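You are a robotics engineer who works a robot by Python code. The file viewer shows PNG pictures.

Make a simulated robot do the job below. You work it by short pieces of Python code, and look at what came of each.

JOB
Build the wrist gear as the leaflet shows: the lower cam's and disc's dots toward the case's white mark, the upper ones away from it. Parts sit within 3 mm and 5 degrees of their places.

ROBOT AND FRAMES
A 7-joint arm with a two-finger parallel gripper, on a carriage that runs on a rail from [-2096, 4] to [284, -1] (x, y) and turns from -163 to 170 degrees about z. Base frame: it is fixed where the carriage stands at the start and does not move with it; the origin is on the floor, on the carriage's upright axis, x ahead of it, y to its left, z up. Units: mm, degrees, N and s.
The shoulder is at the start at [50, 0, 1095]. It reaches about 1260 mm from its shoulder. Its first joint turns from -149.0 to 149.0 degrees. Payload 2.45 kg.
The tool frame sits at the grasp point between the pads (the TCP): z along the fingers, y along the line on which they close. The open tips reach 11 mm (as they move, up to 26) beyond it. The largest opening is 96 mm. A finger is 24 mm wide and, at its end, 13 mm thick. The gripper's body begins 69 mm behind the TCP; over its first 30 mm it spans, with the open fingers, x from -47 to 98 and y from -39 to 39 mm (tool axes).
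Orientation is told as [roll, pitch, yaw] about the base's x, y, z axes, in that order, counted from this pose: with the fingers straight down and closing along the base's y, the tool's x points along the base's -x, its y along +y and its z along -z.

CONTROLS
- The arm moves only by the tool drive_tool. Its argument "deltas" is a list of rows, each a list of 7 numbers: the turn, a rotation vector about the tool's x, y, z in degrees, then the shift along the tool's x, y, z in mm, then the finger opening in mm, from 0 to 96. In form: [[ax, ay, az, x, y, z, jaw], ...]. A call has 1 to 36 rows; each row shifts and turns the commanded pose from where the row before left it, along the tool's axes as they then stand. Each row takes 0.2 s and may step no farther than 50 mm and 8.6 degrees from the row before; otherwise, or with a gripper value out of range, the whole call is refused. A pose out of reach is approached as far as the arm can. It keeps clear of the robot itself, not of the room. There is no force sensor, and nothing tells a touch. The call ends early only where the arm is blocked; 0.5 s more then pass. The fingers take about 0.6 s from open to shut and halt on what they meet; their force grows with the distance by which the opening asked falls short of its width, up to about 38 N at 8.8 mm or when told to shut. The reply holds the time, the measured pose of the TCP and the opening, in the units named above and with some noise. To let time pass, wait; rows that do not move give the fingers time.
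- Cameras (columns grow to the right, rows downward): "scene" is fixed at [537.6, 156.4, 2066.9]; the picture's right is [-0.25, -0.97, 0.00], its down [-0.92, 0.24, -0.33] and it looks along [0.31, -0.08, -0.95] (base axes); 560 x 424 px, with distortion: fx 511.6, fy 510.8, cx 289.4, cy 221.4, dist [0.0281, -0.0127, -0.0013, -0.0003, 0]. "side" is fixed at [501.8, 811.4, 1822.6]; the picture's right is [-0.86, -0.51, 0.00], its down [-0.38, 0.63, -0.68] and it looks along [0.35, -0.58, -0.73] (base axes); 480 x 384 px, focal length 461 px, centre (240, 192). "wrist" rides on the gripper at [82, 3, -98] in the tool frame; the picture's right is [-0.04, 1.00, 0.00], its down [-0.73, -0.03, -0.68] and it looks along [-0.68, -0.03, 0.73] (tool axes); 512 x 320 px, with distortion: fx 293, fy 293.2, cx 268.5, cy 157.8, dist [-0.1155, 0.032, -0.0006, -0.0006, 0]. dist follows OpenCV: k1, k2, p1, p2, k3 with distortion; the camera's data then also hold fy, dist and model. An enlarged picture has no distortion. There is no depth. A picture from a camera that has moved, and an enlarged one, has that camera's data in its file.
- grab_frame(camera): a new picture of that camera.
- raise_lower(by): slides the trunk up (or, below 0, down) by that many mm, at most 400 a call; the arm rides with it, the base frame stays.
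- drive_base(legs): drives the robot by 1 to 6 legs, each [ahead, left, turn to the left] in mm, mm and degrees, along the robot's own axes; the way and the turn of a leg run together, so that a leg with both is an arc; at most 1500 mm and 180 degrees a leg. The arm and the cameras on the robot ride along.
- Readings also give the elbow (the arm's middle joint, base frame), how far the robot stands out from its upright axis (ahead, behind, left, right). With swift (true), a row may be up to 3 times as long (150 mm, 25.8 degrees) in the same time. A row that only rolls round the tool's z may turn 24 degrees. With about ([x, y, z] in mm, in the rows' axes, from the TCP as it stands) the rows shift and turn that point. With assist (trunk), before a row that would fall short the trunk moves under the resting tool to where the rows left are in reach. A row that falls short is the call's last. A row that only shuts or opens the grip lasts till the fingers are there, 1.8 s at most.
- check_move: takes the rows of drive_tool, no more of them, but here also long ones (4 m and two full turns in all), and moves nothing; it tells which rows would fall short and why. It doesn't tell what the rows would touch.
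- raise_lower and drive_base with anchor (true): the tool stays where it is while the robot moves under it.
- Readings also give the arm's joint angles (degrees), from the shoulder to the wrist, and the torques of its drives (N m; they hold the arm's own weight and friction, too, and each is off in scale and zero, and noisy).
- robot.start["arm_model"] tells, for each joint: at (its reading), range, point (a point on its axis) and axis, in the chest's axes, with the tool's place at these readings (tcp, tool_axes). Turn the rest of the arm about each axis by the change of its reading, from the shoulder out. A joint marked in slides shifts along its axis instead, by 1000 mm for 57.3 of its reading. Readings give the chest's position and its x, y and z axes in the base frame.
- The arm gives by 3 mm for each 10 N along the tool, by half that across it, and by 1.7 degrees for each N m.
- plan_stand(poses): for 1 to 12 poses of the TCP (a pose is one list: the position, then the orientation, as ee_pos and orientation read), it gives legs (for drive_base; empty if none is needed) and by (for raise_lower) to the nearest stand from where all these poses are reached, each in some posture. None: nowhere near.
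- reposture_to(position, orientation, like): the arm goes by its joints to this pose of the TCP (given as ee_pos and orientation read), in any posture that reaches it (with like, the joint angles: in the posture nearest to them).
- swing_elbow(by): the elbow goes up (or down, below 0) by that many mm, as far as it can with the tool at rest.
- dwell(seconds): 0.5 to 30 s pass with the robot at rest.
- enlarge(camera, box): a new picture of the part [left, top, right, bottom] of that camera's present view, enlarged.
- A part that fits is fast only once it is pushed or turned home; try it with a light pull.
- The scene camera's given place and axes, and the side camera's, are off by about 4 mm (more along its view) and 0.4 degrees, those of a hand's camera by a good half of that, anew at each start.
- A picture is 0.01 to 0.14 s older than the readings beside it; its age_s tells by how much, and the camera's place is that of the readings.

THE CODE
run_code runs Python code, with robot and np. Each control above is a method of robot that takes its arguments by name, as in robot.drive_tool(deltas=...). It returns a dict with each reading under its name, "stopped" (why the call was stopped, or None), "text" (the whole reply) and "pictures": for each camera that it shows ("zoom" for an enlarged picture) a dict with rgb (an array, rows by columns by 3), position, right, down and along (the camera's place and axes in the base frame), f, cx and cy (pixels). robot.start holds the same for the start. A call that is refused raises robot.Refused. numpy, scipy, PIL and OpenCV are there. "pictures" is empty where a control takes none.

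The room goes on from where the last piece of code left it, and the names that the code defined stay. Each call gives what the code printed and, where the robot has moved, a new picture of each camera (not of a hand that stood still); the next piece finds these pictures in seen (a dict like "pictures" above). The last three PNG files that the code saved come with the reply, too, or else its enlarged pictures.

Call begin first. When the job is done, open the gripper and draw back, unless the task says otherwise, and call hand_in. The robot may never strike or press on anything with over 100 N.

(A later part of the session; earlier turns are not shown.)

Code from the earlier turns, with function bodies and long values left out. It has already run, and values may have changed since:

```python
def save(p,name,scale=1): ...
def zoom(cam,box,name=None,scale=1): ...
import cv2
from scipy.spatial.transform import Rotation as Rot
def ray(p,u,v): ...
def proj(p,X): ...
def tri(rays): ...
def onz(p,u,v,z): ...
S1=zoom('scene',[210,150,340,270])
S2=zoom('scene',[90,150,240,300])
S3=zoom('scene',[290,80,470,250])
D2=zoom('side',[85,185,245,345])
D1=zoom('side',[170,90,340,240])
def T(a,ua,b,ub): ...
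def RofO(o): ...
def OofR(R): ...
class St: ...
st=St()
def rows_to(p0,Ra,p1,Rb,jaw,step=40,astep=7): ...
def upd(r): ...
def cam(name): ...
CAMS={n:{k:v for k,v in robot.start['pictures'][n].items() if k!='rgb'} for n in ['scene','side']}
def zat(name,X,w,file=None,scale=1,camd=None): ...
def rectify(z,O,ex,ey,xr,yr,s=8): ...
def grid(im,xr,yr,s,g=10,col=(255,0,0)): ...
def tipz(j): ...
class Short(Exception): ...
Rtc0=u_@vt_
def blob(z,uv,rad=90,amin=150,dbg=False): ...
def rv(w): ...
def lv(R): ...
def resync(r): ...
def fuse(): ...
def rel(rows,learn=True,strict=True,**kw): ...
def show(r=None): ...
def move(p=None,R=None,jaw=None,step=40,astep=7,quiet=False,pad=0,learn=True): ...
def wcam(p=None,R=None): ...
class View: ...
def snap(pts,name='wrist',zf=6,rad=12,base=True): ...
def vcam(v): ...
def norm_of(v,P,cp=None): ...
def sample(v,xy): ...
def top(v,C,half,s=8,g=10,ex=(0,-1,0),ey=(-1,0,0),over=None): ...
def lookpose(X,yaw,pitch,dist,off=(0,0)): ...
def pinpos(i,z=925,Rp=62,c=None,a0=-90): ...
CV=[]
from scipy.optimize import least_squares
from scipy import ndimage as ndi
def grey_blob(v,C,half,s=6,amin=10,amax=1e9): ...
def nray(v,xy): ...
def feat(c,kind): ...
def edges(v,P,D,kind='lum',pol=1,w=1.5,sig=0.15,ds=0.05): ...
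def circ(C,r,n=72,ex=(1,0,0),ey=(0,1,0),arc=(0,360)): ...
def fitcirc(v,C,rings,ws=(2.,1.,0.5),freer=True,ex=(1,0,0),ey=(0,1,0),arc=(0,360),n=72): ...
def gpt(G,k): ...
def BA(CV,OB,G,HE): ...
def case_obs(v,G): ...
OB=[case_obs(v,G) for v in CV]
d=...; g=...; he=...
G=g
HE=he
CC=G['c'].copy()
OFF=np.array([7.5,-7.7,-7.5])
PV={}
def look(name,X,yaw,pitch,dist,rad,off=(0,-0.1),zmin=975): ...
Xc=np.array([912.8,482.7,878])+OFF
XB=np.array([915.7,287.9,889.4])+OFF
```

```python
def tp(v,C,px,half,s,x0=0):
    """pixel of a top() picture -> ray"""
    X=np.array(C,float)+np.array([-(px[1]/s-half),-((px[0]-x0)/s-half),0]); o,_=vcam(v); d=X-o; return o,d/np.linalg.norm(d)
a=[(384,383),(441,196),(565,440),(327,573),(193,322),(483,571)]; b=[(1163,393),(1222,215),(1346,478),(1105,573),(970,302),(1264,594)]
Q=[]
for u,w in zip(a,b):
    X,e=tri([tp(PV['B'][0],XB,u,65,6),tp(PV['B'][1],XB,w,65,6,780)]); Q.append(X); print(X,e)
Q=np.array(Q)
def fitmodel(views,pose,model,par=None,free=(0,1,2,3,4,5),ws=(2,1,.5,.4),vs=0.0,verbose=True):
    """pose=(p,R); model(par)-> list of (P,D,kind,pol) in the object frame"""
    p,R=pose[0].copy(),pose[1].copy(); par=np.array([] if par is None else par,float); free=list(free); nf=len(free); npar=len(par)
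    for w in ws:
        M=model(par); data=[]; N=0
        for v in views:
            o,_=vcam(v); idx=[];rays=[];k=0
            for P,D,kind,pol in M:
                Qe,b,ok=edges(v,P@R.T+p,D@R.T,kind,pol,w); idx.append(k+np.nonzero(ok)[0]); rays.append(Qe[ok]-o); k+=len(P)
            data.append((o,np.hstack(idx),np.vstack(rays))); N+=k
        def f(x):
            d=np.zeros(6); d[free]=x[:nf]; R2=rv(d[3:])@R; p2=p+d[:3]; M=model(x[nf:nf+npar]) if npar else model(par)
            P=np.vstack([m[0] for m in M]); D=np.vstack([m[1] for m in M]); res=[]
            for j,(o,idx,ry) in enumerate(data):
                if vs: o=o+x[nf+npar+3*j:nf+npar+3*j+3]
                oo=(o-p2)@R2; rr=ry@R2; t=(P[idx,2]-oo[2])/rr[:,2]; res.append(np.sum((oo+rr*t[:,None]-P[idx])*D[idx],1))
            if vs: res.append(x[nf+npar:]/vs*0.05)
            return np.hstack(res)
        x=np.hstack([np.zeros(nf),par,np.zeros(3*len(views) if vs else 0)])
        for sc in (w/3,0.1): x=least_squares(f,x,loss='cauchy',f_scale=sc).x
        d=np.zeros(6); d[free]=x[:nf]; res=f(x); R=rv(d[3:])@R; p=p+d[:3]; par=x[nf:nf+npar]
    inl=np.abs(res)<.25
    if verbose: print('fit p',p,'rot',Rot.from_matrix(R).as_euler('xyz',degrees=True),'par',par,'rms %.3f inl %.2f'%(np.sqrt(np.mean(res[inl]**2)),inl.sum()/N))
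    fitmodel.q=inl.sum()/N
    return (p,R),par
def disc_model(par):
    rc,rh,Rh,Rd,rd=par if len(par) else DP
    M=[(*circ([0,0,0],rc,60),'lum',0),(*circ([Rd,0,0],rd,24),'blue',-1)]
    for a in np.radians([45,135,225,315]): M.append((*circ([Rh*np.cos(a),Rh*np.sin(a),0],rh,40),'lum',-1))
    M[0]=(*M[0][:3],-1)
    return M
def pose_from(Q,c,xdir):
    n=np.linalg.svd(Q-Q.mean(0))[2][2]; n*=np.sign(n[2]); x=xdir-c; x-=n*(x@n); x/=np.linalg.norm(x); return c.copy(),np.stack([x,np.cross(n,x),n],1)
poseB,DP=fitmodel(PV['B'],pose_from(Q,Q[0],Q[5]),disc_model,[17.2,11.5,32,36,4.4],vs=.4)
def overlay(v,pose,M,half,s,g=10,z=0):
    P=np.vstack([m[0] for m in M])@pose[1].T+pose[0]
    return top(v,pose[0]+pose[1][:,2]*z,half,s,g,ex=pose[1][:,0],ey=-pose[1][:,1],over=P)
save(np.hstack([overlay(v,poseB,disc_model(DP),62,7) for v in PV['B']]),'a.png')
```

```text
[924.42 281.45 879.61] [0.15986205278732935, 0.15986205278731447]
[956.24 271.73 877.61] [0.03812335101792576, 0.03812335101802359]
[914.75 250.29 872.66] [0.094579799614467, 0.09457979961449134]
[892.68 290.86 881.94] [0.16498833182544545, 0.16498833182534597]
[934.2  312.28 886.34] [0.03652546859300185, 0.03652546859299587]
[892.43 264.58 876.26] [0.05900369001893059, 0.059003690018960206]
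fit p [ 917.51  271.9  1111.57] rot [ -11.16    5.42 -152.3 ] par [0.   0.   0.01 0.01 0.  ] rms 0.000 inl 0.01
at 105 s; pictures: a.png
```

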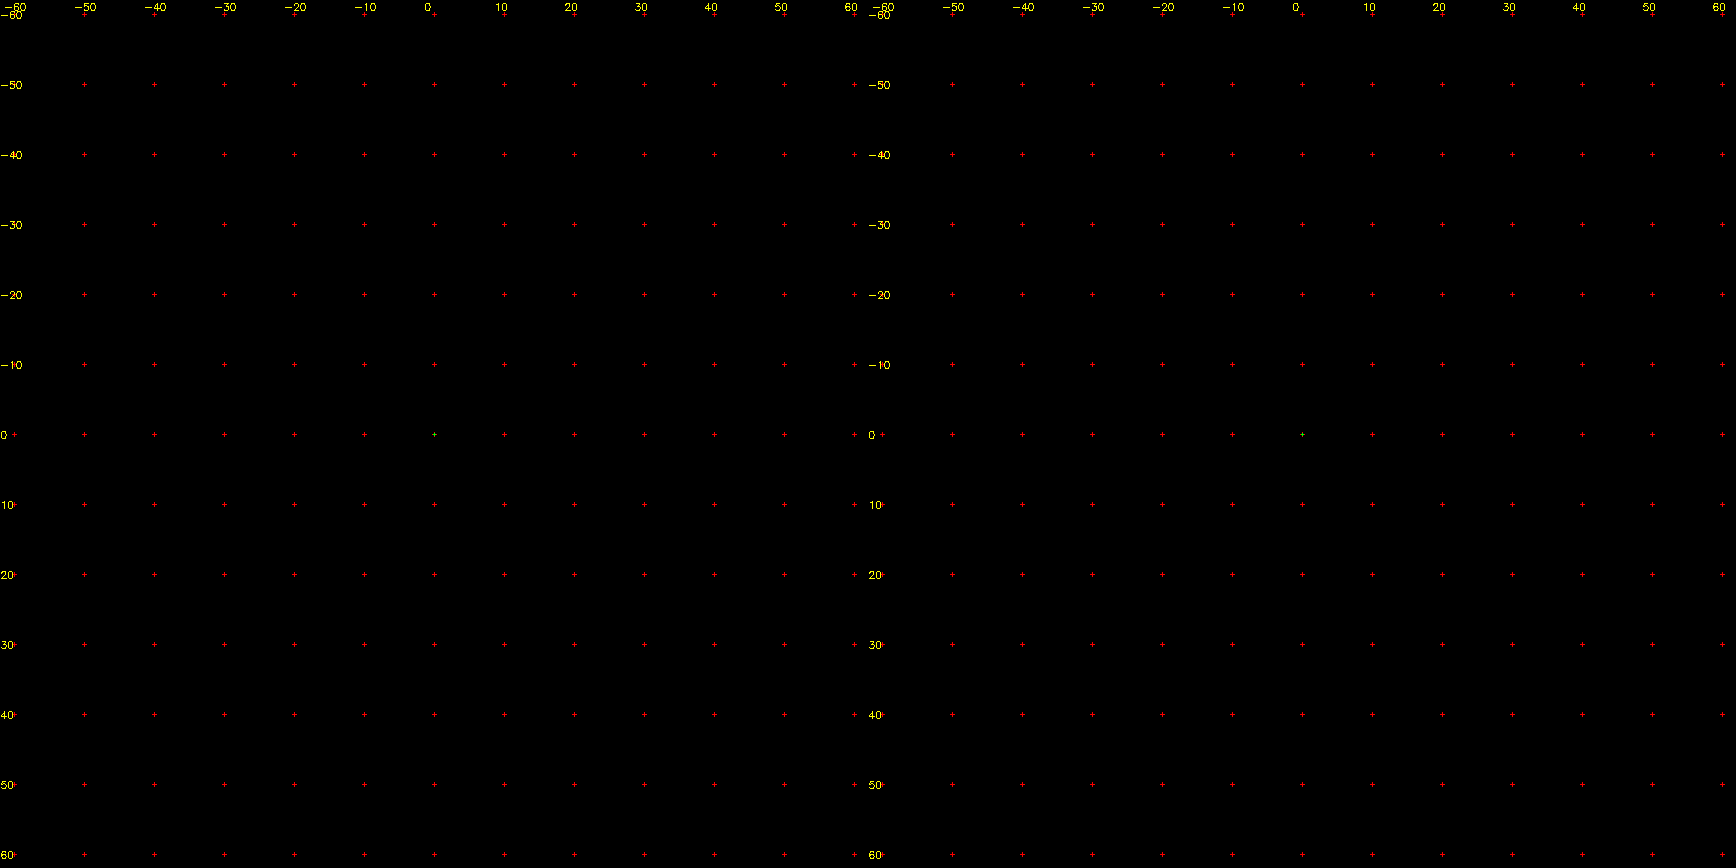

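```python
def fitmodel(views,pose,model,par=None,free=(0,1,2,3,4,5),ws=(2,1,.5,.4),vs=0.0,verbose=True):
    p,R=pose[0].copy(),pose[1].copy(); par=np.array([] if par is None else par,float); free=list(free); nf=len(free); npar=len(par)
    sh=np.zeros((len(views),3))
    for w in ws:
        M=model(par); data=[]; N=0
        for j,v in enumerate(views):
            o,_=vcam(v); idx=[];rays=[];k=0
            for P,D,kind,pol in M:
                Qe,b,ok=edges(v,P@R.T+p-sh[j],D@R.T,kind,pol,w); idx.append(k+np.nonzero(ok)[0]); rays.append(Qe[ok]-o); k+=len(P)
            data.append((o,np.hstack(idx),np.vstack(rays))); N+=k
        def f(x):
            d=np.zeros(6); d[free]=x[:nf]; R2=rv(d[3:])@R; p2=p+d[:3]; M2=model(x[nf:nf+npar]) if npar else M
            P=np.vstack([m[0] for m in M2]); D=np.vstack([m[1] for m in M2]); res=[]
            for j,(o,idx,ry) in enumerate(data):
                if vs: o=o+x[nf+npar+3*j:nf+npar+3*j+3]
                oo=(o-p2)@R2; rr=ry@R2; t=(P[idx,2]-oo[2])/rr[:,2]; res.append(np.sum((oo+rr*t[:,None]-P[idx])*D[idx],1)/t)
            if vs: res.append(np.tile(x[nf+npar:]/vs*0.04,10))
            return np.hstack(res)
        x=np.hstack([np.zeros(nf),par,sh.ravel() if vs else []])
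        for sc in (w/3,0.1): x=least_squares(f,x,loss='cauchy',f_scale=sc,max_nfev=40).x
        d=np.zeros(6); d[free]=x[:nf]; res=f(x); R=rv(d[3:])@R; p=p+d[:3]; par=x[nf:nf+npar]
        if vs: sh=x[nf+npar:].reshape(-1,3); res=res[:-30*len(views)]
    inl=np.abs(res)<.25
    if verbose: print('fit p',p,'rot',Rot.from_matrix(R).as_euler('xyz',degrees=True),'par',par,'rms %.3f inl %.2f'%(np.sqrt(np.mean(res[inl]**2)),inl.sum()/N), sh.ravel() if vs else '')
    fitmodel.q=inl.sum()/N
    return (p,R),par
poseB,DP=fitmodel(PV['B'],pose_from(Q,Q[0],Q[5]),disc_model,[17.2,11.5,33,36,4.4],vs=.4)
save(np.hstack([overlay(v,poseB,disc_model(DP),62,7) for v in PV['B']]),'a.png')
```

```text
fit p [923.7  281.03 879.95] rot [ -11.11    6.04 -152.45] par [16.69 10.79 33.08 35.2   4.57] rms 0.122 inl 0.70 [ 0.12  0.18 -0.84 -0.12 -0.18  0.84]
at 105 s; pictures: a.png
```

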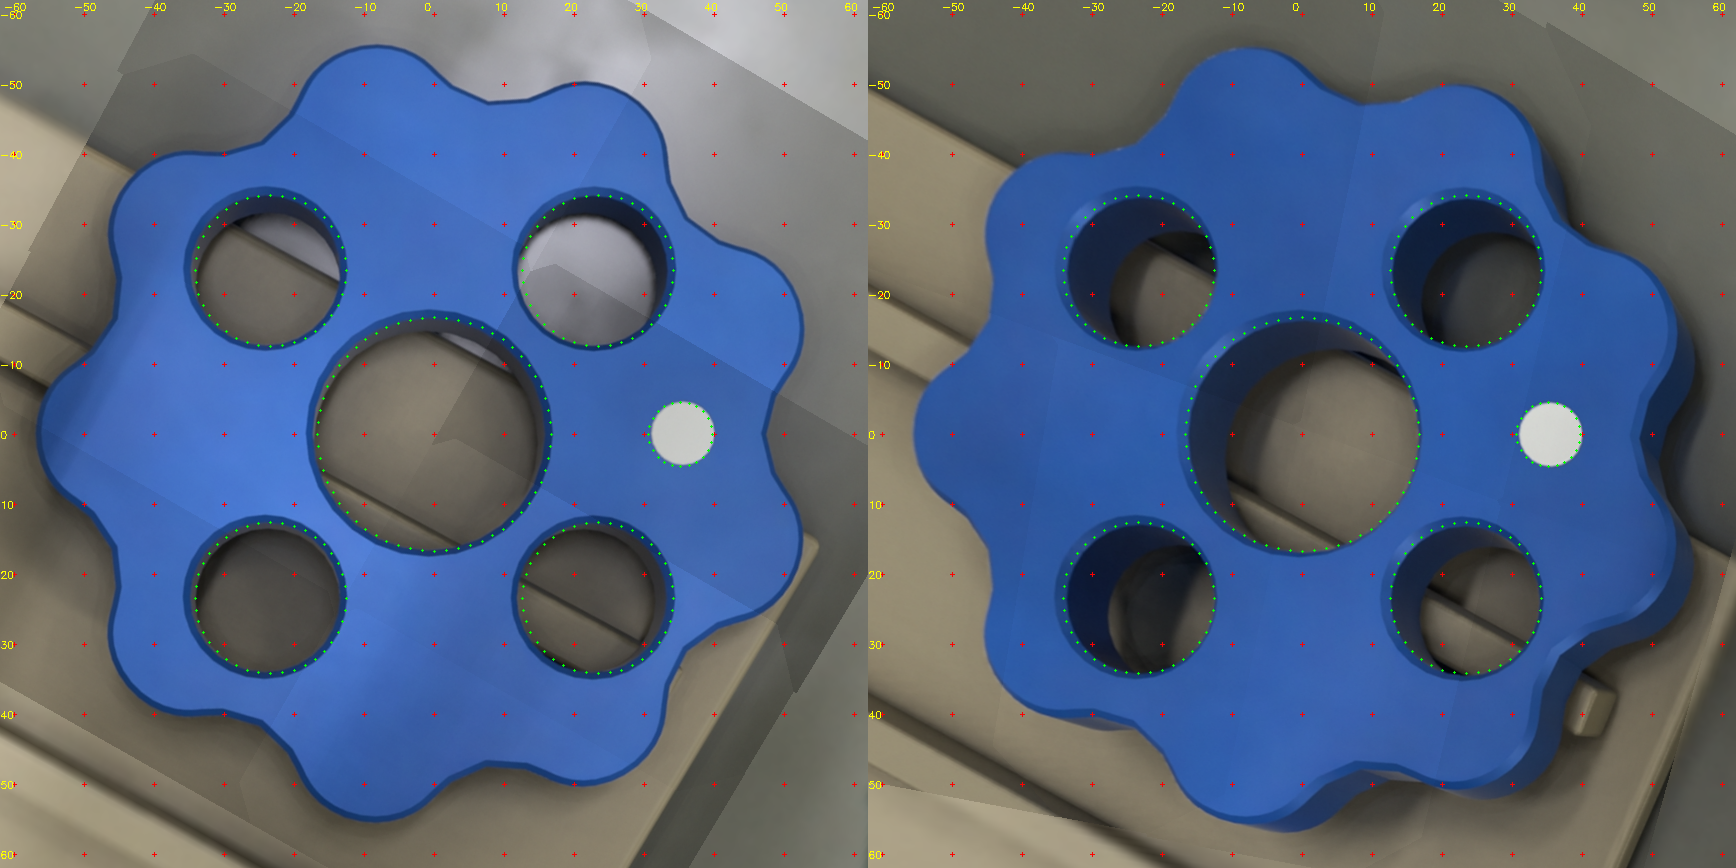

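```python
def outline(clr=0.6,n=180):
    t=np.linspace(0,2*np.pi,n,endpoint=False); x=62*np.cos(t)-4*np.cos(10*t); y=62*np.sin(t)-4*np.sin(10*t)
    dx=-62*np.sin(t)+40*np.sin(10*t); dy=62*np.cos(t)-40*np.cos(10*t); N=np.stack([dy,-dx,0*t],1); N/=np.linalg.norm(N,axis=1)[:,None]
    return np.stack([x,y,0*t],1)-N*(9+clr),N
def disc_model(par):
    rc,rh,Rh,Rd,rd,ch,clr=par if len(par) else DP
    M=[(*circ([0,0,0],rc+ch,60),'lum',-1),(*circ([Rd,0,0],rd,24),'blue',-1)]
    for a in np.radians([45,135,225,315]): M.append((*circ([Rh*np.cos(a),Rh*np.sin(a),0],rh+ch,40),'lum',-1))
    return M
def disc_full(par):
    rc,rh,Rh,Rd,rd,ch,clr=par if len(par) else DP
    M=disc_model(par)+[(*circ([0,0,-ch],rc,60),'blue',-1)]
    for a in np.radians([45,135,225,315]): M.append((*circ([Rh*np.cos(a),Rh*np.sin(a),-ch],rh,40),'lum',-1))
    P,N=outline(clr); M.append((P-[0,0,ch*.7],N,'blue',1))
    return M
p0=(poseB[0]+poseB[1][:,2]*.8,poseB[1])
poseB,DP=fitmodel(PV['B'][:1],p0,disc_full,[16.5,10.6,33,35.2,4.5,1.1,.6],free=(0,1,3,4,5),ws=(.5,.4,.3))
poseB,_=fitmodel(PV['B'],poseB,disc_full,None,ws=(1,.5,.4,.3),vs=.4)
save(np.hstack([overlay(v,poseB,disc_full(DP),62,7) for v in PV['B']]),'a.png')
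a=[(260,122),(593,274),(441,606),(109,455)]; b=[None,(1350,122),(1194,465),(853,308)]
Q=[]
for u,w in zip(a[1:],b[1:]):
    X,e=tri([tp(PV['car'][1],Xc,u,55,7),tp(PV['car'][0],Xc,w,55,7,770)]); Q.append(X); print(X,e)
print(tri([tp(PV['car'][1],Xc,(362,372),55,7),tp(PV['car'][0],Xc,(1129,384),55,7,770)]))
```

```text
fit p [924.43 281.17 880.73] rot [ -10.98    5.95 -152.55] par [16.53 10.62 33.07 36.1   4.56  1.01  0.84] rms 0.054 inl 0.89 
fit p [924.18 281.14 880.45] rot [ -10.93    5.72 -152.6 ] par [] rms 0.077 inl 0.92 [-0.27 -0.05 -0.2   0.27  0.05  0.2 ]
[933.68 447.98 897.48] [0.2899018664357041, 0.2899018664358271]
[891.53 467.29 896.99] [0.32850983743720974, 0.32850983743707884]
[910.7  509.45 897.36] [0.3715338525314416, 0.3715338525311711]
(array([922.21, 478.7 , 868.05]), [0.29551879688945054, 0.2955187968894932])
at 105 s; pictures: a.png
```

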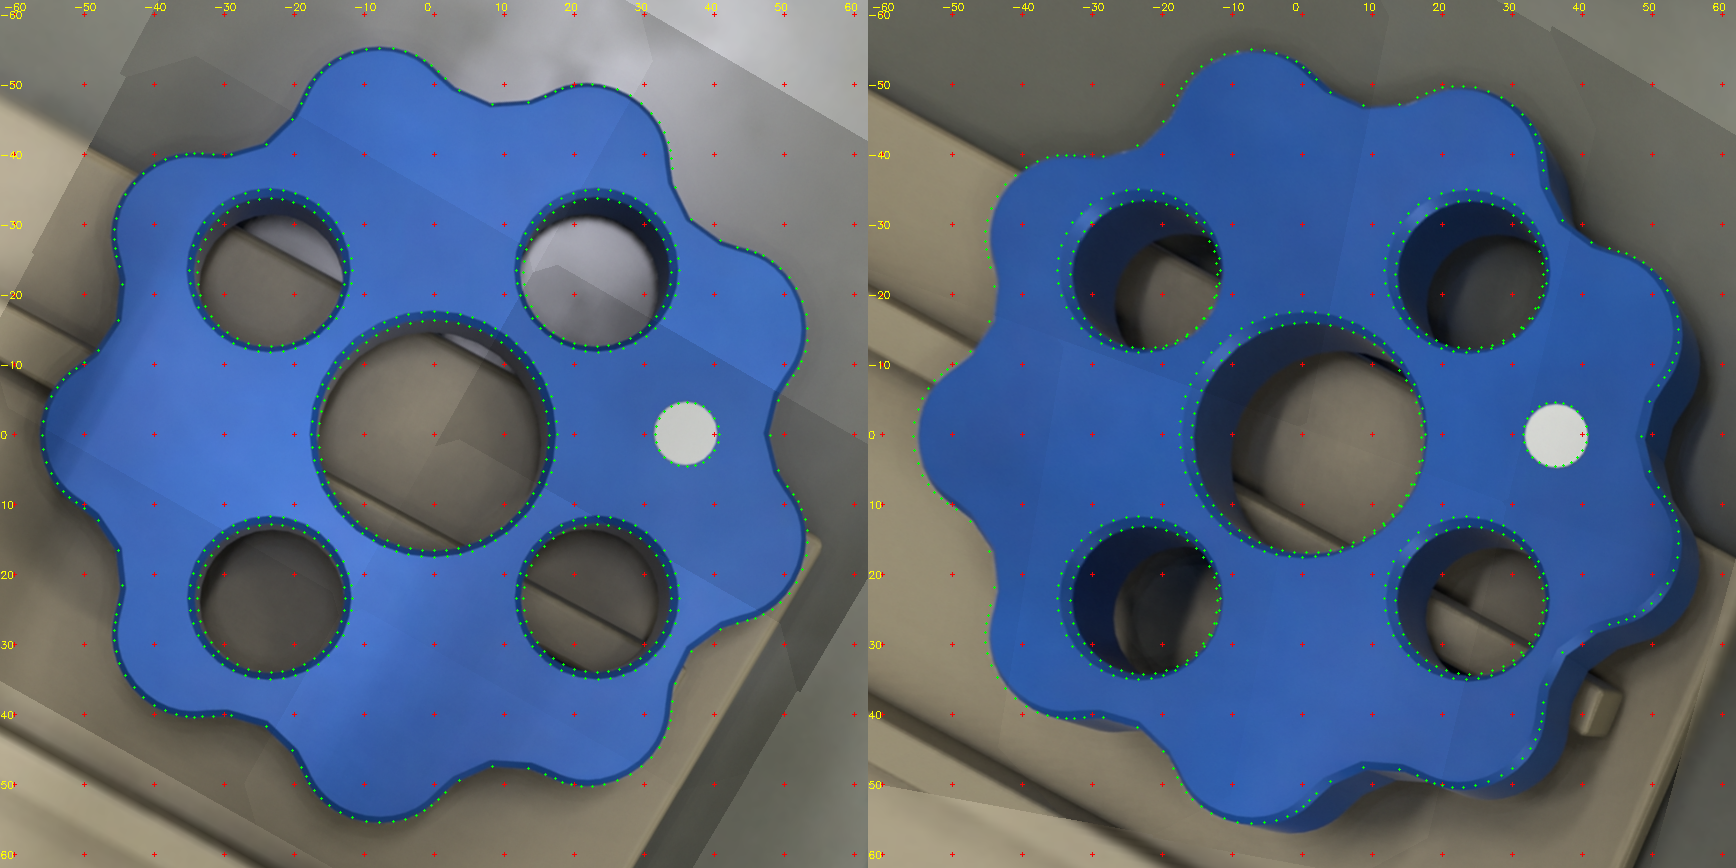

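```python
def car_model(par):
    ro,ri,Rh,hp,rp=par if len(par) else CP
    M=[(*circ([0,0,0],ri,60),'lum',-1),(*circ([0,0,0],ro,90),'lum',0)]
    for a in np.radians([45,135,225,315]): M.append((*circ([Rh*np.cos(a),Rh*np.sin(a),hp],rp,30),'lum',1))
    return M
def Rz(a): return rv([0,0,a])
poseC,CP=fitmodel(PV['car'],(np.array([922.2,478.7,868]),Rz(-69.7-45)),car_model,[42,13.3,33,29.3,1.6],free=(0,1,2,5),ws=(.8,.6,.4),vs=.4)
save(np.hstack([overlay(v,poseC,car_model(CP),55,7) for v in PV['car']]),'a.png')
# fixed cameras: first guess by translation, then edge fit of the case
def case_model(par=None):
    M=[(*circ([0,0,0],11,40),'lum',1),(*circ([0,0,0],6.5,30),'lum',-1),(*circ(G['rim']-G['c'],2.83,20),'lum',1),(*circ(G['floor']-G['c'],4,20),'grey',1)]
    for i in range(10): M.append((*circ(pinpos(i,G['zp'],G['Rp'],G['c'],G['a0'])-G['c'],4,24),'grey',1))
    return M
pairs=[('boss',S1,(478,366),D1,(281,521),G['c']),('rim',S1,(705,310),D1,(362,428),G['rim']),('fl',S1,(684,324),D1,(355,446),G['floor']),
('p0',S1,(648,295),D1,(342,417),pinpos(0,G['zp']+1.7,62,G['c'],G['a0'])),('p5',S1,(298,380),D1,(215,562),pinpos(5,G['zp']+1.7,62,G['c'],G['a0'])),
('dB',S2,(792,632),D2,(733,333),poseB[0]+poseB[1][:,0]*36.1),('B',S2,(738,570),D2,(665,327),poseB[0]),('car',S2,(294,696),D2,(435,639),poseC[0]),
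('cp',S2,(339,636),D2,(448,547),Q[0]),('cp',S2,(309,744),D2,(497,620),Q[1]),('cp',S2,(201,726),D2,(405,675),Q[2])]
CAM0={n:dict(CAMS[n]) for n in CAMS}
def calfixed(name,obs):
    c=CAM0[name]; Rc=np.stack([c['right'],c['down'],c['along']],1); u_,s_,vt=np.linalg.svd(Rc); Rc=u_@vt; o=np.array(c['position'])
    P=np.array([o_[0] for o_ in obs]); xy=np.array([o_[1] for o_ in obs])
    def f(x):
        cc=(P-o-x[:3])@(rv(x[3:])@Rc); return np.hstack([((cc[:,:2]/cc[:,2:]-xy)/0.0003).ravel(),x[:3]/5,x[3:]/.4])
    s=least_squares(f,np.zeros(6),loss='soft_l1'); R=rv(s.x[3:])@Rc
    CAMS[name]=dict(c,position=o+s.x[:3],right=R[:,0],down=R[:,1],along=R[:,2]); print(name,s.x,np.sqrt(np.mean(s.fun[:-6]**2)))
def nxy(z,u): return np.array([(u[0]/2-.25-z['cx'])/z['f'],(u[1]/2-.25-z['cy'])/z['f']])
FO={'scene':[(p[5],nxy(p[1],p[2])) for p in pairs],'side':[(p[5],nxy(p[3],p[4])) for p in pairs]}
for n in FO: calfixed(n,FO[n])
def T2(a,ua,b,ub):
    rs=[]
    for n,z,u in (('scene',a,ua),('side',b,ub)):
        c=CAMS[n]; x,y=nxy(z,u); d=c['along']+x*c['right']+y*c['down']; rs.append((c['position'],d/np.linalg.norm(d)))
    X,e=tri(rs); return X,round(e[0],1)
PT={}
for n,a,ua,b,ub in [('sl1',S1,(424,692),D1,(416,658)),('sl2',S1,(645,754),D1,(548,603)),('sl3',S1,(878,650),D1,(599,490)),
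 ('sl4',S3,(67,319),D1,(151,341)),('sl5',S3,(456,60),D1,(240,74)),('sl6',S3,(492,534),D1,(558,265)),('sl7',S3,(866,523),D1,(750,130)),('sl8',S3,(898,651),D1,(844,172)),('sl9',S3,(763,744),D1,(833,261)),
 ('b1',S3,(186,315),D1,(225,295)),('b2',S3,(355,300),D1,(324,221)),('b3',S3,(419,212),D1,(308,158)),('shaft',S3,(695,329),D1,(554,83)),
 ('board c',S3,(349,804),D1,(636,481)),('board c2',S3,(231,418),D1,(309,346)),('sl10',S1,(856,445),D1,(482,447)),('b4',S1,(862,535),D1,(527,479)),
 ('knob',S2,(806,80),D2,(422,66)),('camdot',S2,(626,115),D2,(315,174)),('Adot',S2,(475,225),D2,(282,283)),('A',S2,(410,275),D2,(266,342)),('leafL',S2,(573,9),D2,(215,152)),('leafR',S3,(286,198),D1,(205,216))]:
    PT[n],e=T2(a,ua,b,ub); print(n,PT[n],e)
```

```text
fit p [922.06 478.8  868.17] rot [   0.      0.   -114.52] par [42.76 13.49 32.81 29.85  2.06] rms 0.075 inl 0.88 [ 0.08 -0.3  -0.22 -0.08  0.3   0.22]
scene [ 6.79 -4.92  0.4   0.04 -0.15 -0.29] 0.9004380576081369
side [ 1.43 -0.66  4.37  0.11  0.13 -0.16] 1.257966880443029
sl1 [891.92 144.48 893.1 ] 0.1
sl2 [851.44  77.24 893.41] 0.0
sl3 [866.58  -9.22 893.09] 0.1
sl4 [1144.99   18.86  894.02] 0.1
sl5 [1242.35 -222.2   893.67] 0.1
sl6 [ 971.37 -155.73  899.48] 0.4
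sl7 [ 931.46 -341.18  892.58] 0.3
sl8 [ 862.67 -332.28  892.98] 0.3
sl9 [ 834.51 -251.95  891.78] 0.2
b1 [1134.67  -42.33  887.57] 0.1
b2 [1119.95 -129.69  888.33] 0.3
b3 [1161.67 -177.39  887.72] 0.1
shaft [1042.9  -281.63  924.69] 0.0
board c [864.2  -52.78 862.89] 0.7
board c2 [1083.29  -53.36  861.87] 0.2
sl10 [948.53 -25.81 869.46] 0.1
b4 [915.85 -19.04 866.86] 0.3
knob [1141.34  205.44  886.62] 0.1
camdot [1153.39  289.61  870.19] 0.0
Adot [1110.7   363.38  884.  ] 0.1
A [1094.78  395.66  882.04] 0.3
leafL [1215.13  303.85  866.05] 0.1
leafR [1199.76 -116.3   867.22] 0.6
at 105 s; pictures: a.png
```

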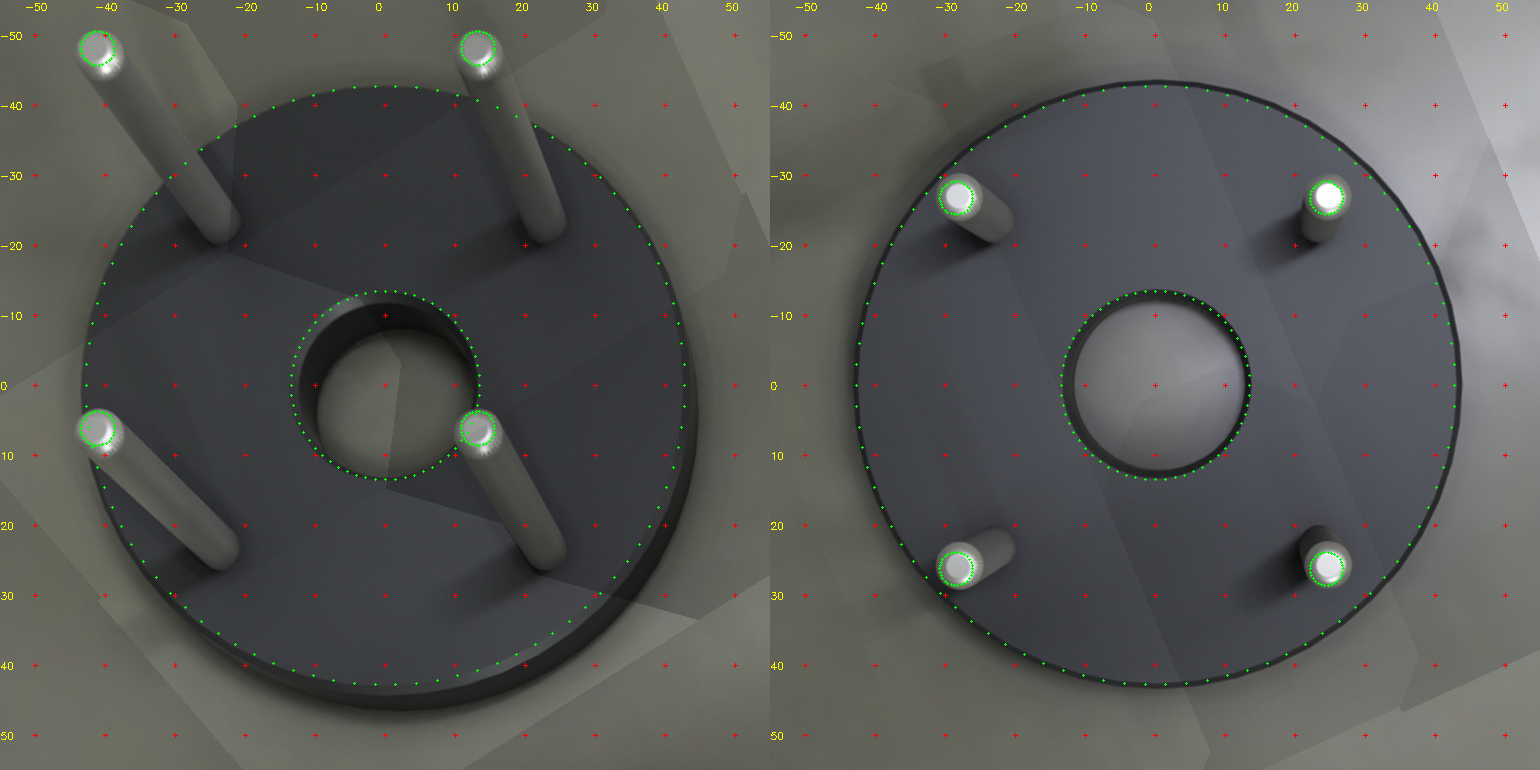

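```python
move([980,430,1020],RofO([0,0,45]))
XA=PT['A']; Xcam=np.array([1159,286,869.]); Xk=PT['knob']
look('A',XA,60,25,230,62); look('A',XA,-20,0,240,62)
look('cam1',Xcam,0,0,220,22); look('knob',Xk,0,0,200,26)
look('knob',Xk,-90,30,200,26); look('cam1',Xcam,-90,35,210,22)
save(np.hstack([top(v,XA,70,6) for v in PV['A']]),'a.png')
save(np.vstack([np.hstack([top(v,Xcam,24,14,5) for v in PV['cam1']]),np.hstack([top(v,Xk,24,14,5) for v in PV['knob']])]),'b.png')
```

```text
t 107.2 cmd [ 979.98  429.95 1020.02] [ 0.01 -0.   45.  ] err [-0.08 -1.05 -0.42] [0.27 0.14 0.1 ] open 96.3
at 119 s; pictures: scene, wrist, side, a.png, b.png
```

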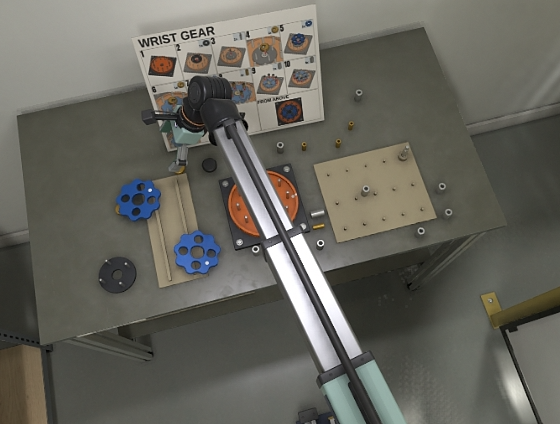

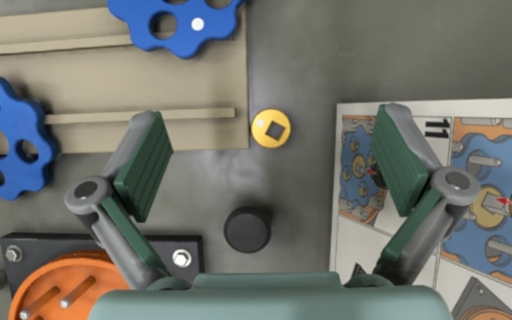

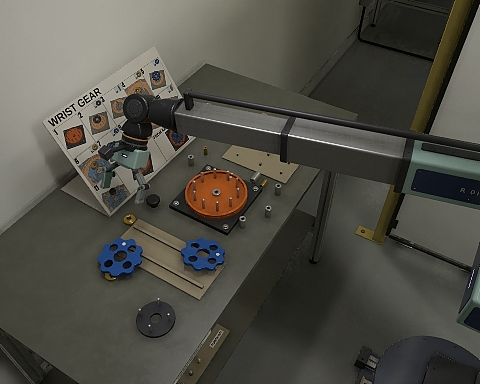

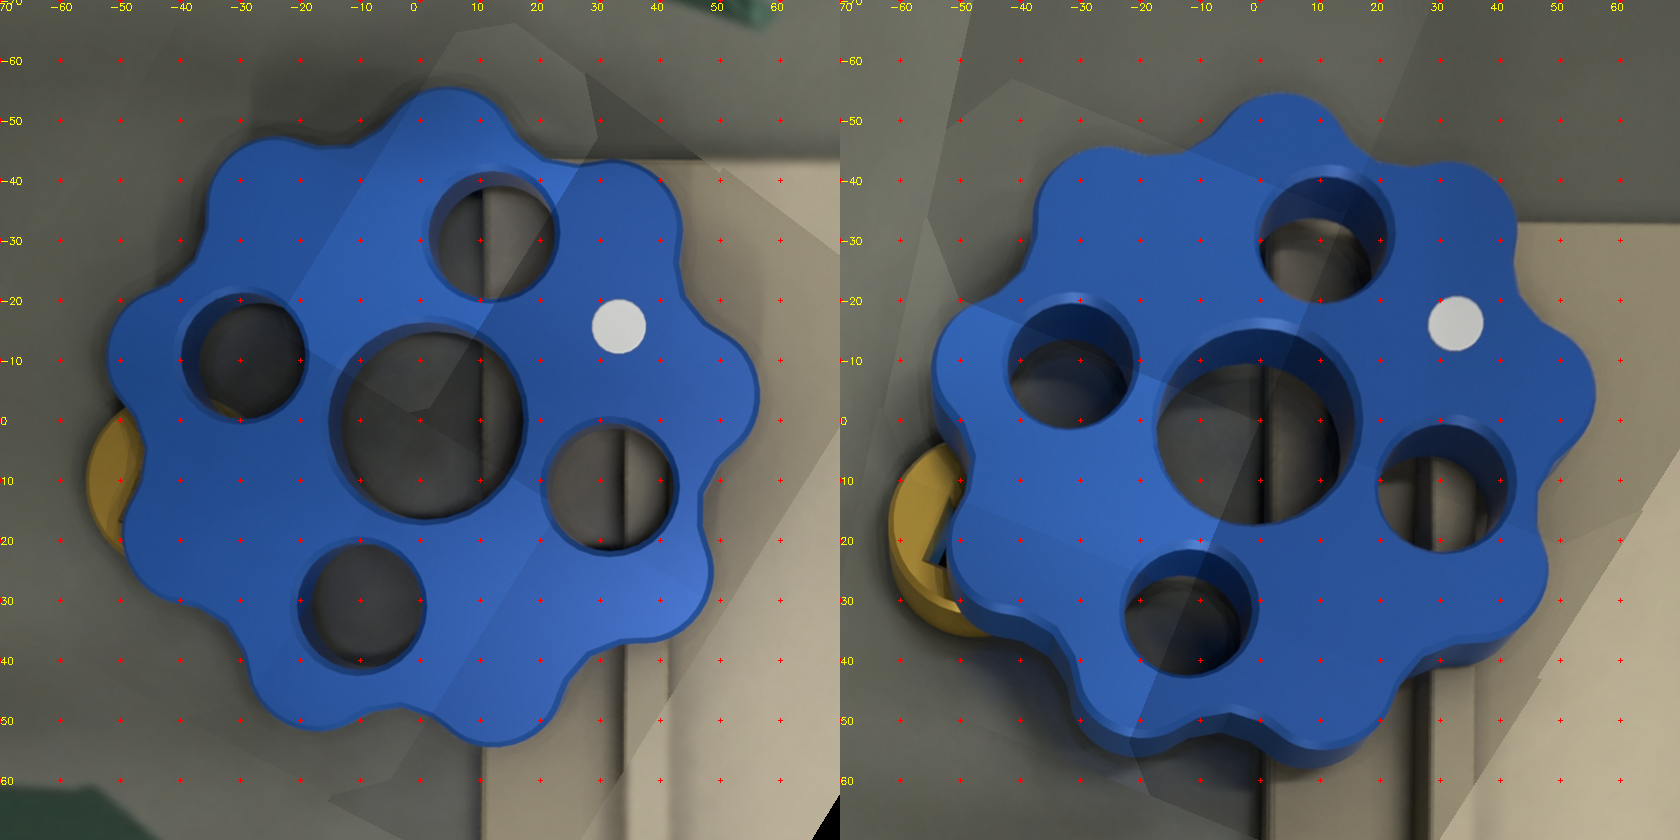

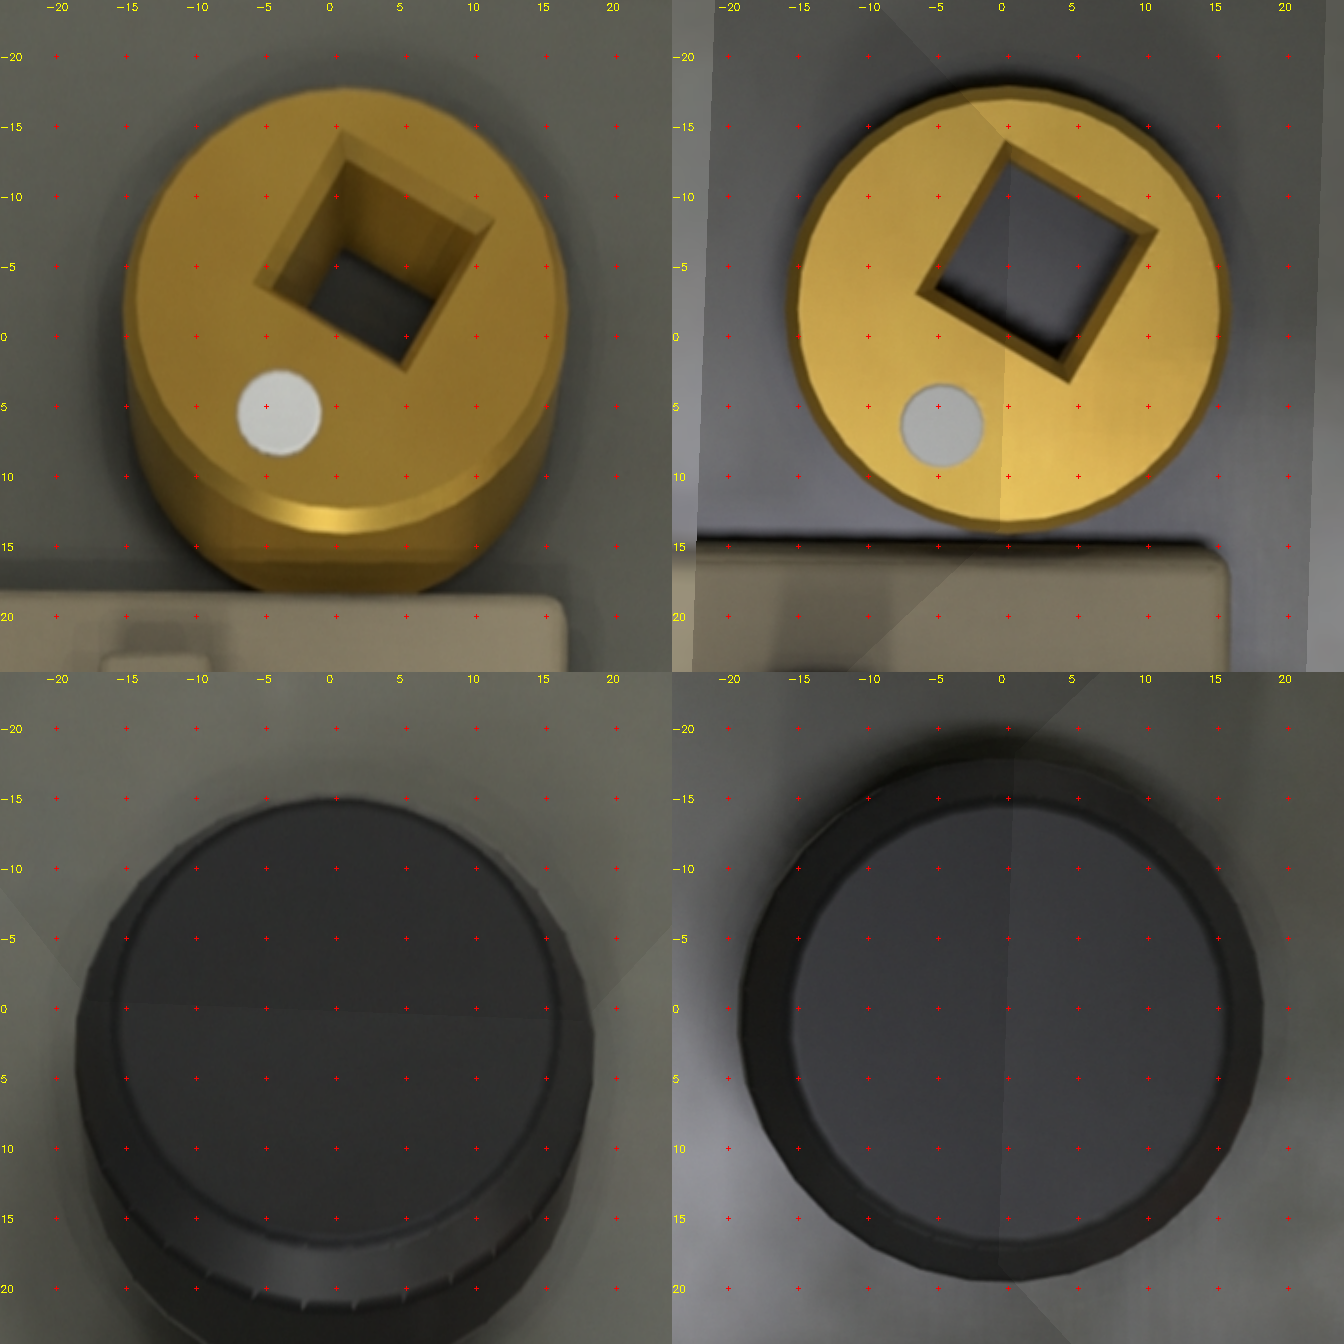

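```python
a=[(428,420),(494,234),(610,487),(360,605),(242,355),(619,326)]; b=[(1258,421),(1325,233),(1445,484),(1189,608),(1071,360),(1455,323)]
QA=np.array([tri([tp(PV['A'][0],XA,u,70,6),tp(PV['A'][1],XA,w,70,6,840)])[0] for u,w in zip(a,b)])
poseA,_=fitmodel(PV['A'],pose_from(QA,QA[0],QA[5]),disc_full,None,ws=(.8,.5,.4,.3),vs=.4)
def seg(a,b,n=12):
    a=np.array(a,float);b=np.array(b,float); t=np.linspace(.12,.88,n)[:,None]; d=(b-a)/np.linalg.norm(b-a); return a+t*(b-a),np.tile([d[1],-d[0],0],(n,1))
def square(c,h,z=0,n=12):
    cs=[(c[0]+h,c[1]-h,z),(c[0]+h,c[1]+h,z),(c[0]-h,c[1]+h,z),(c[0]-h,c[1]-h,z)]
    S=[seg(cs[i],cs[(i+1)%4],n) for i in range(4)]; return np.vstack([s[0] for s in S]),np.vstack([s[1] for s in S])
def cam_model(par):
    r,e,h,xd,rd=par if len(par) else KP
    return [(*circ([0,0,0],r,72),'lum',0),(*square((-e,0),h),'lum',0),(*circ([xd,0,0.1],rd,30),'gold',-1)]
poseK,KP=fitmodel(PV['cam1'],(np.array([1161,286,870.]),Rz(150)),cam_model,[15,4,6.3,9.5,3],free=(0,1,2,5),ws=(.6,.5,.4,.3),vs=.4)
imK=np.hstack([overlay(v,poseK,cam_model(KP),20,12,5) for v in PV['cam1']])
move([1050,100,1040],RofO([0,0,-45])); move([980,-200,1040],RofO([0,0,0]))
Xs=PT['shaft']-[0,0,20]
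look('shaft',Xs,0,-10,200,36,zmin=960); look('shaft',Xs,-90,-10,200,36,zmin=960); look('shaft',PT['shaft'],-90,40,200,20)
vs=PV['shaft']
save(np.hstack([top(vs[0],Xs,45,8,ex=(0,-1,0),ey=(0,0,-1)),top(vs[1],Xs,45,8,ex=(-1,0,0),ey=(0,0,-1))]),'a.png')
save(top(vs[2],PT['shaft'],20,18,5),'b.png'); save(imK,'c.png')
```

```text
fit p [1095.15  395.52  881.01] rot [ -1.14  -2.24 -64.8 ] par [] rms 0.073 inl 0.93 [ 0.25  0.38 -0.33 -0.25 -0.38  0.33]
fit p [1160.94  285.69  870.24] rot [  0.     0.   149.79] par [14.94  4.02  6.32  9.46  3.03] rms 0.045 inl 1.00 [-0.06  0.34  0.33  0.06 -0.34 -0.33]
t 121.1 cmd [1050.08  100.02 1040.01] [ -0.     0.   -44.99] err [1.72 0.28 0.49] [0.07 0.07 0.19] open 96.3
t 123.2 cmd [ 980.22 -200.04 1040.07] [-0.    0.    0.02] err [ 2.38 -1.16  1.23] [ 0.1  -0.    0.18] open 96.3
at 130 s; pictures: scene, wrist, side, a.png, b.png, c.png
```

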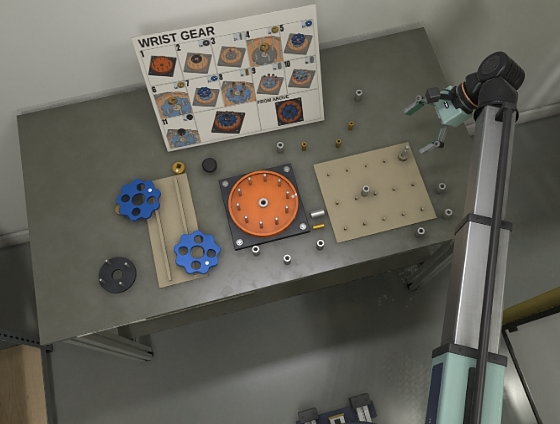

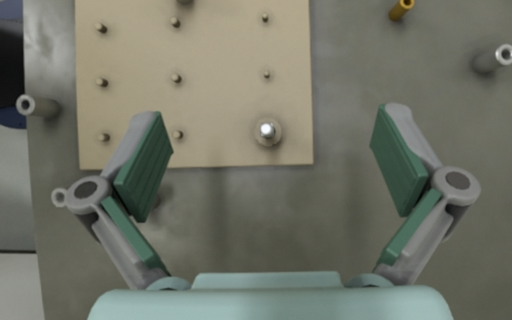

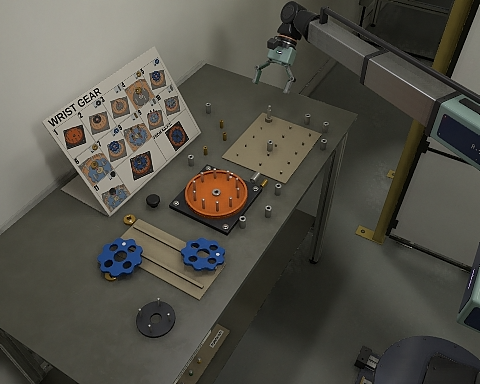

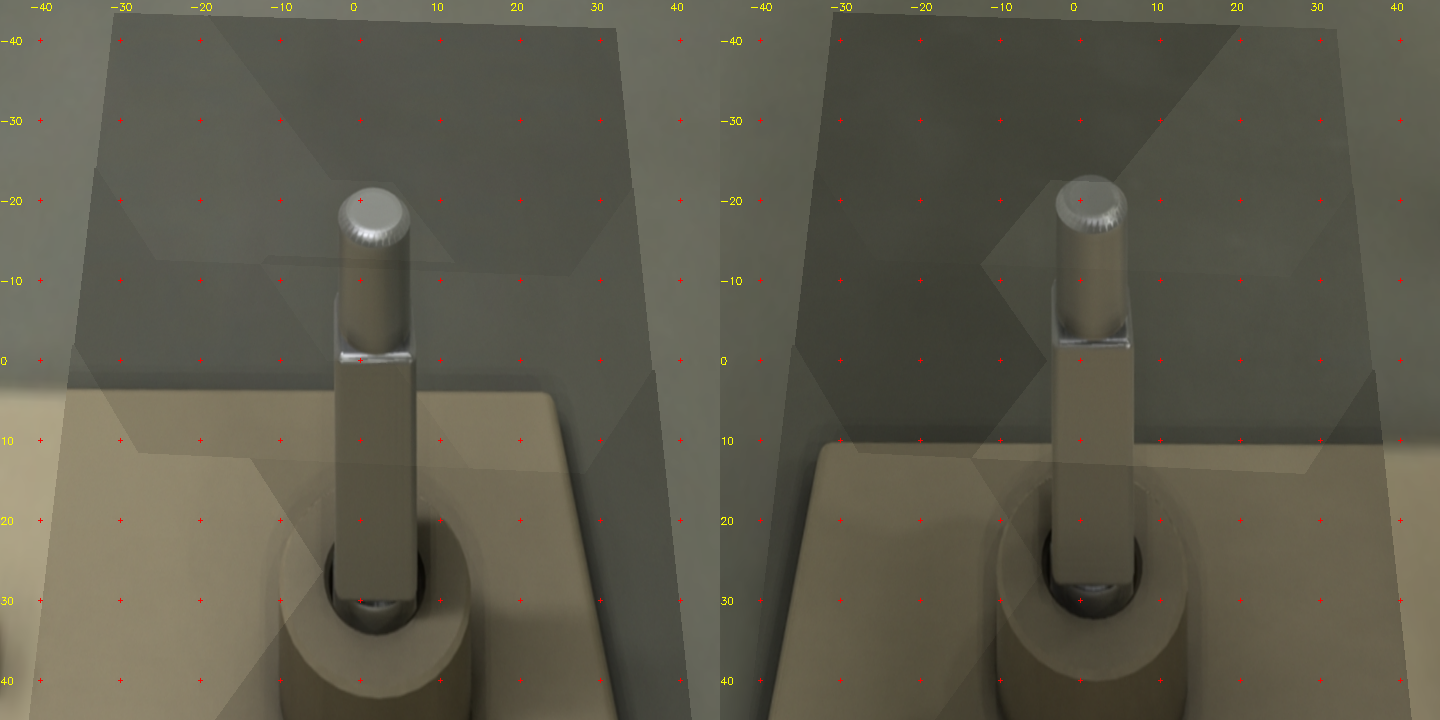

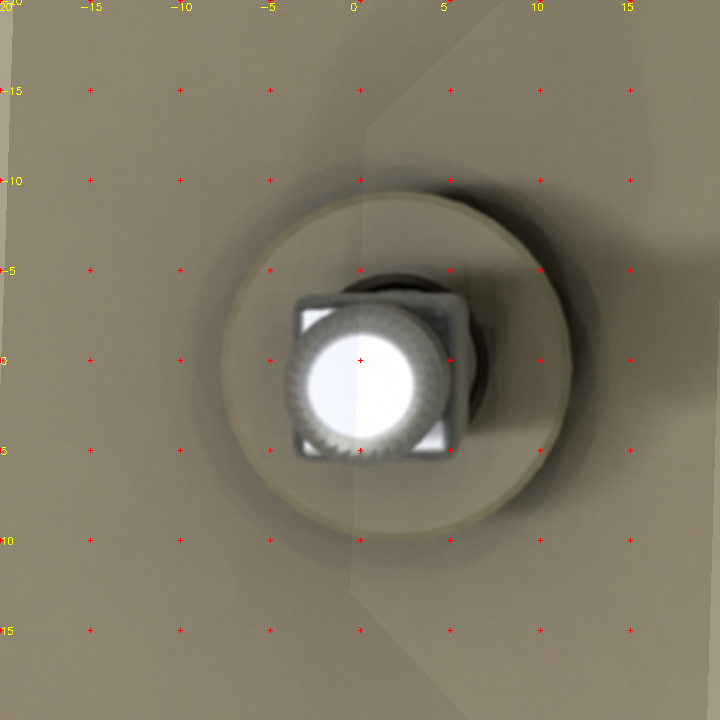

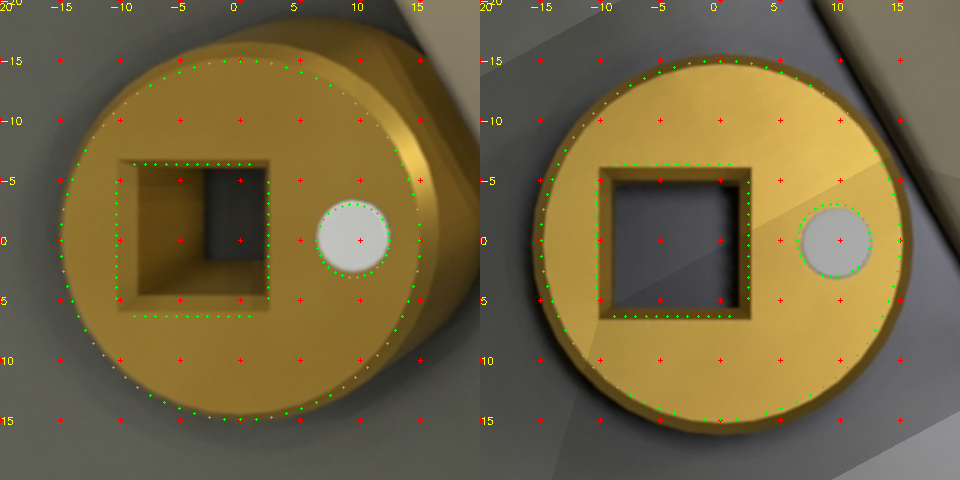

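```python
ZT=860.2
def Ry(yaw,pitch=0): return RofO([0,pitch,yaw])
def yaw_of(R): return np.degrees(np.arctan2(R[1,0],R[0,0]))
def tyaw(): return OofR(st.R)[2]
def travel(xy,yaw,z=1010,jaw=None):
    """up, across (turning by way of yaw 0 side), stay at z"""
    if st.p[2]<z-1: move([st.p[0],st.p[1],z],quiet=True)
    y0=st.yaw if hasattr(st,'yaw') and abs((st.yaw-tyaw()+180)%360-180)<60 else tyaw()
    p0=st.p.copy(); p1=np.array([xy[0],xy[1],z]); n=int(np.ceil(abs(yaw-y0)/150+1e-9)) or 1
    for i in range(1,n+1): move(p0+(p1-p0)*i/n,Ry(y0+(yaw-y0)*i/n),jaw=jaw,quiet=True)
    st.yaw=yaw; show()
def mpts(M,pose,step=1):
    return np.vstack([m[0] for m in M])[::step]@pose[1].T+pose[0]
def wshow(v,P,name,box=None,s=3,P2=None):
    """wrist view in its own (undistorted) perspective, turned upright"""
    xy=norm_of(v,P); lo=xy.min(0)-.05; hi=xy.max(0)+.05
    if box is not None: lo,hi=np.array(box[:2]),np.array(box[2:])
    f=min(1760,1300/(hi-lo).max()); xs=np.arange(hi[0],lo[0],-1/f); ys=np.arange(hi[1],lo[1],-1/f); XX,YY=np.meshgrid(xs,ys)
    im=np.nan_to_num(sample(v,np.stack([XX.ravel(),YY.ravel()],1))).reshape(*XX.shape,3).clip(0,255).astype(np.uint8)
    for q in xy: cv2.circle(im,tuple(int(round(t)) for t in (hi-q)*f),1,(0,255,0),-1)
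    if P2 is not None:
        for q in norm_of(v,P2): cv2.circle(im,tuple(int(round(t)) for t in (hi-q)*f),1,(255,0,255),-1)
    if name: save(im,name)
    return im
CP=np.array([42.9,13.5,33,29.9,2.06])
move([1000,-200,1040],Ry(-45)); travel([922,478.8],20.5,1020,jaw=86)
move([922.06,478.8,935],pad=1)
v=snap([poseC[0]+[0,0,12]],rad=48)
pc,_=fitmodel([v],poseC,car_model,None,free=(0,1,2,5),ws=(1,.6,.4))
wshow(v,mpts(car_model(CP),pc),'a.png');
```

```text
t 132.3 cmd [1000.06 -199.98 1040.02] [ -0.    -0.   -44.99] err [0.74 0.58 0.38] [ 0.   -0.    0.19] open 96.3
t 136.4 cmd [ 922.01  478.78 1020.05] [ 0.   -0.01 20.5 ] err [ 0.19 -0.48  0.85] [ 0.1  -0.27  0.  ] open 86.0
t 137.6 cmd [922.05 478.81 935.01] [ 0.   -0.01 20.5 ] err [0.15 0.49 0.59] [-0.12 -0.25  0.2 ] open 86.0
fit p [921.25 478.12 868.53] rot [   0.      0.   -114.42] par [] rms 0.143 inl 0.43
at 138 s; pictures: scene, wrist, side, a.png
```

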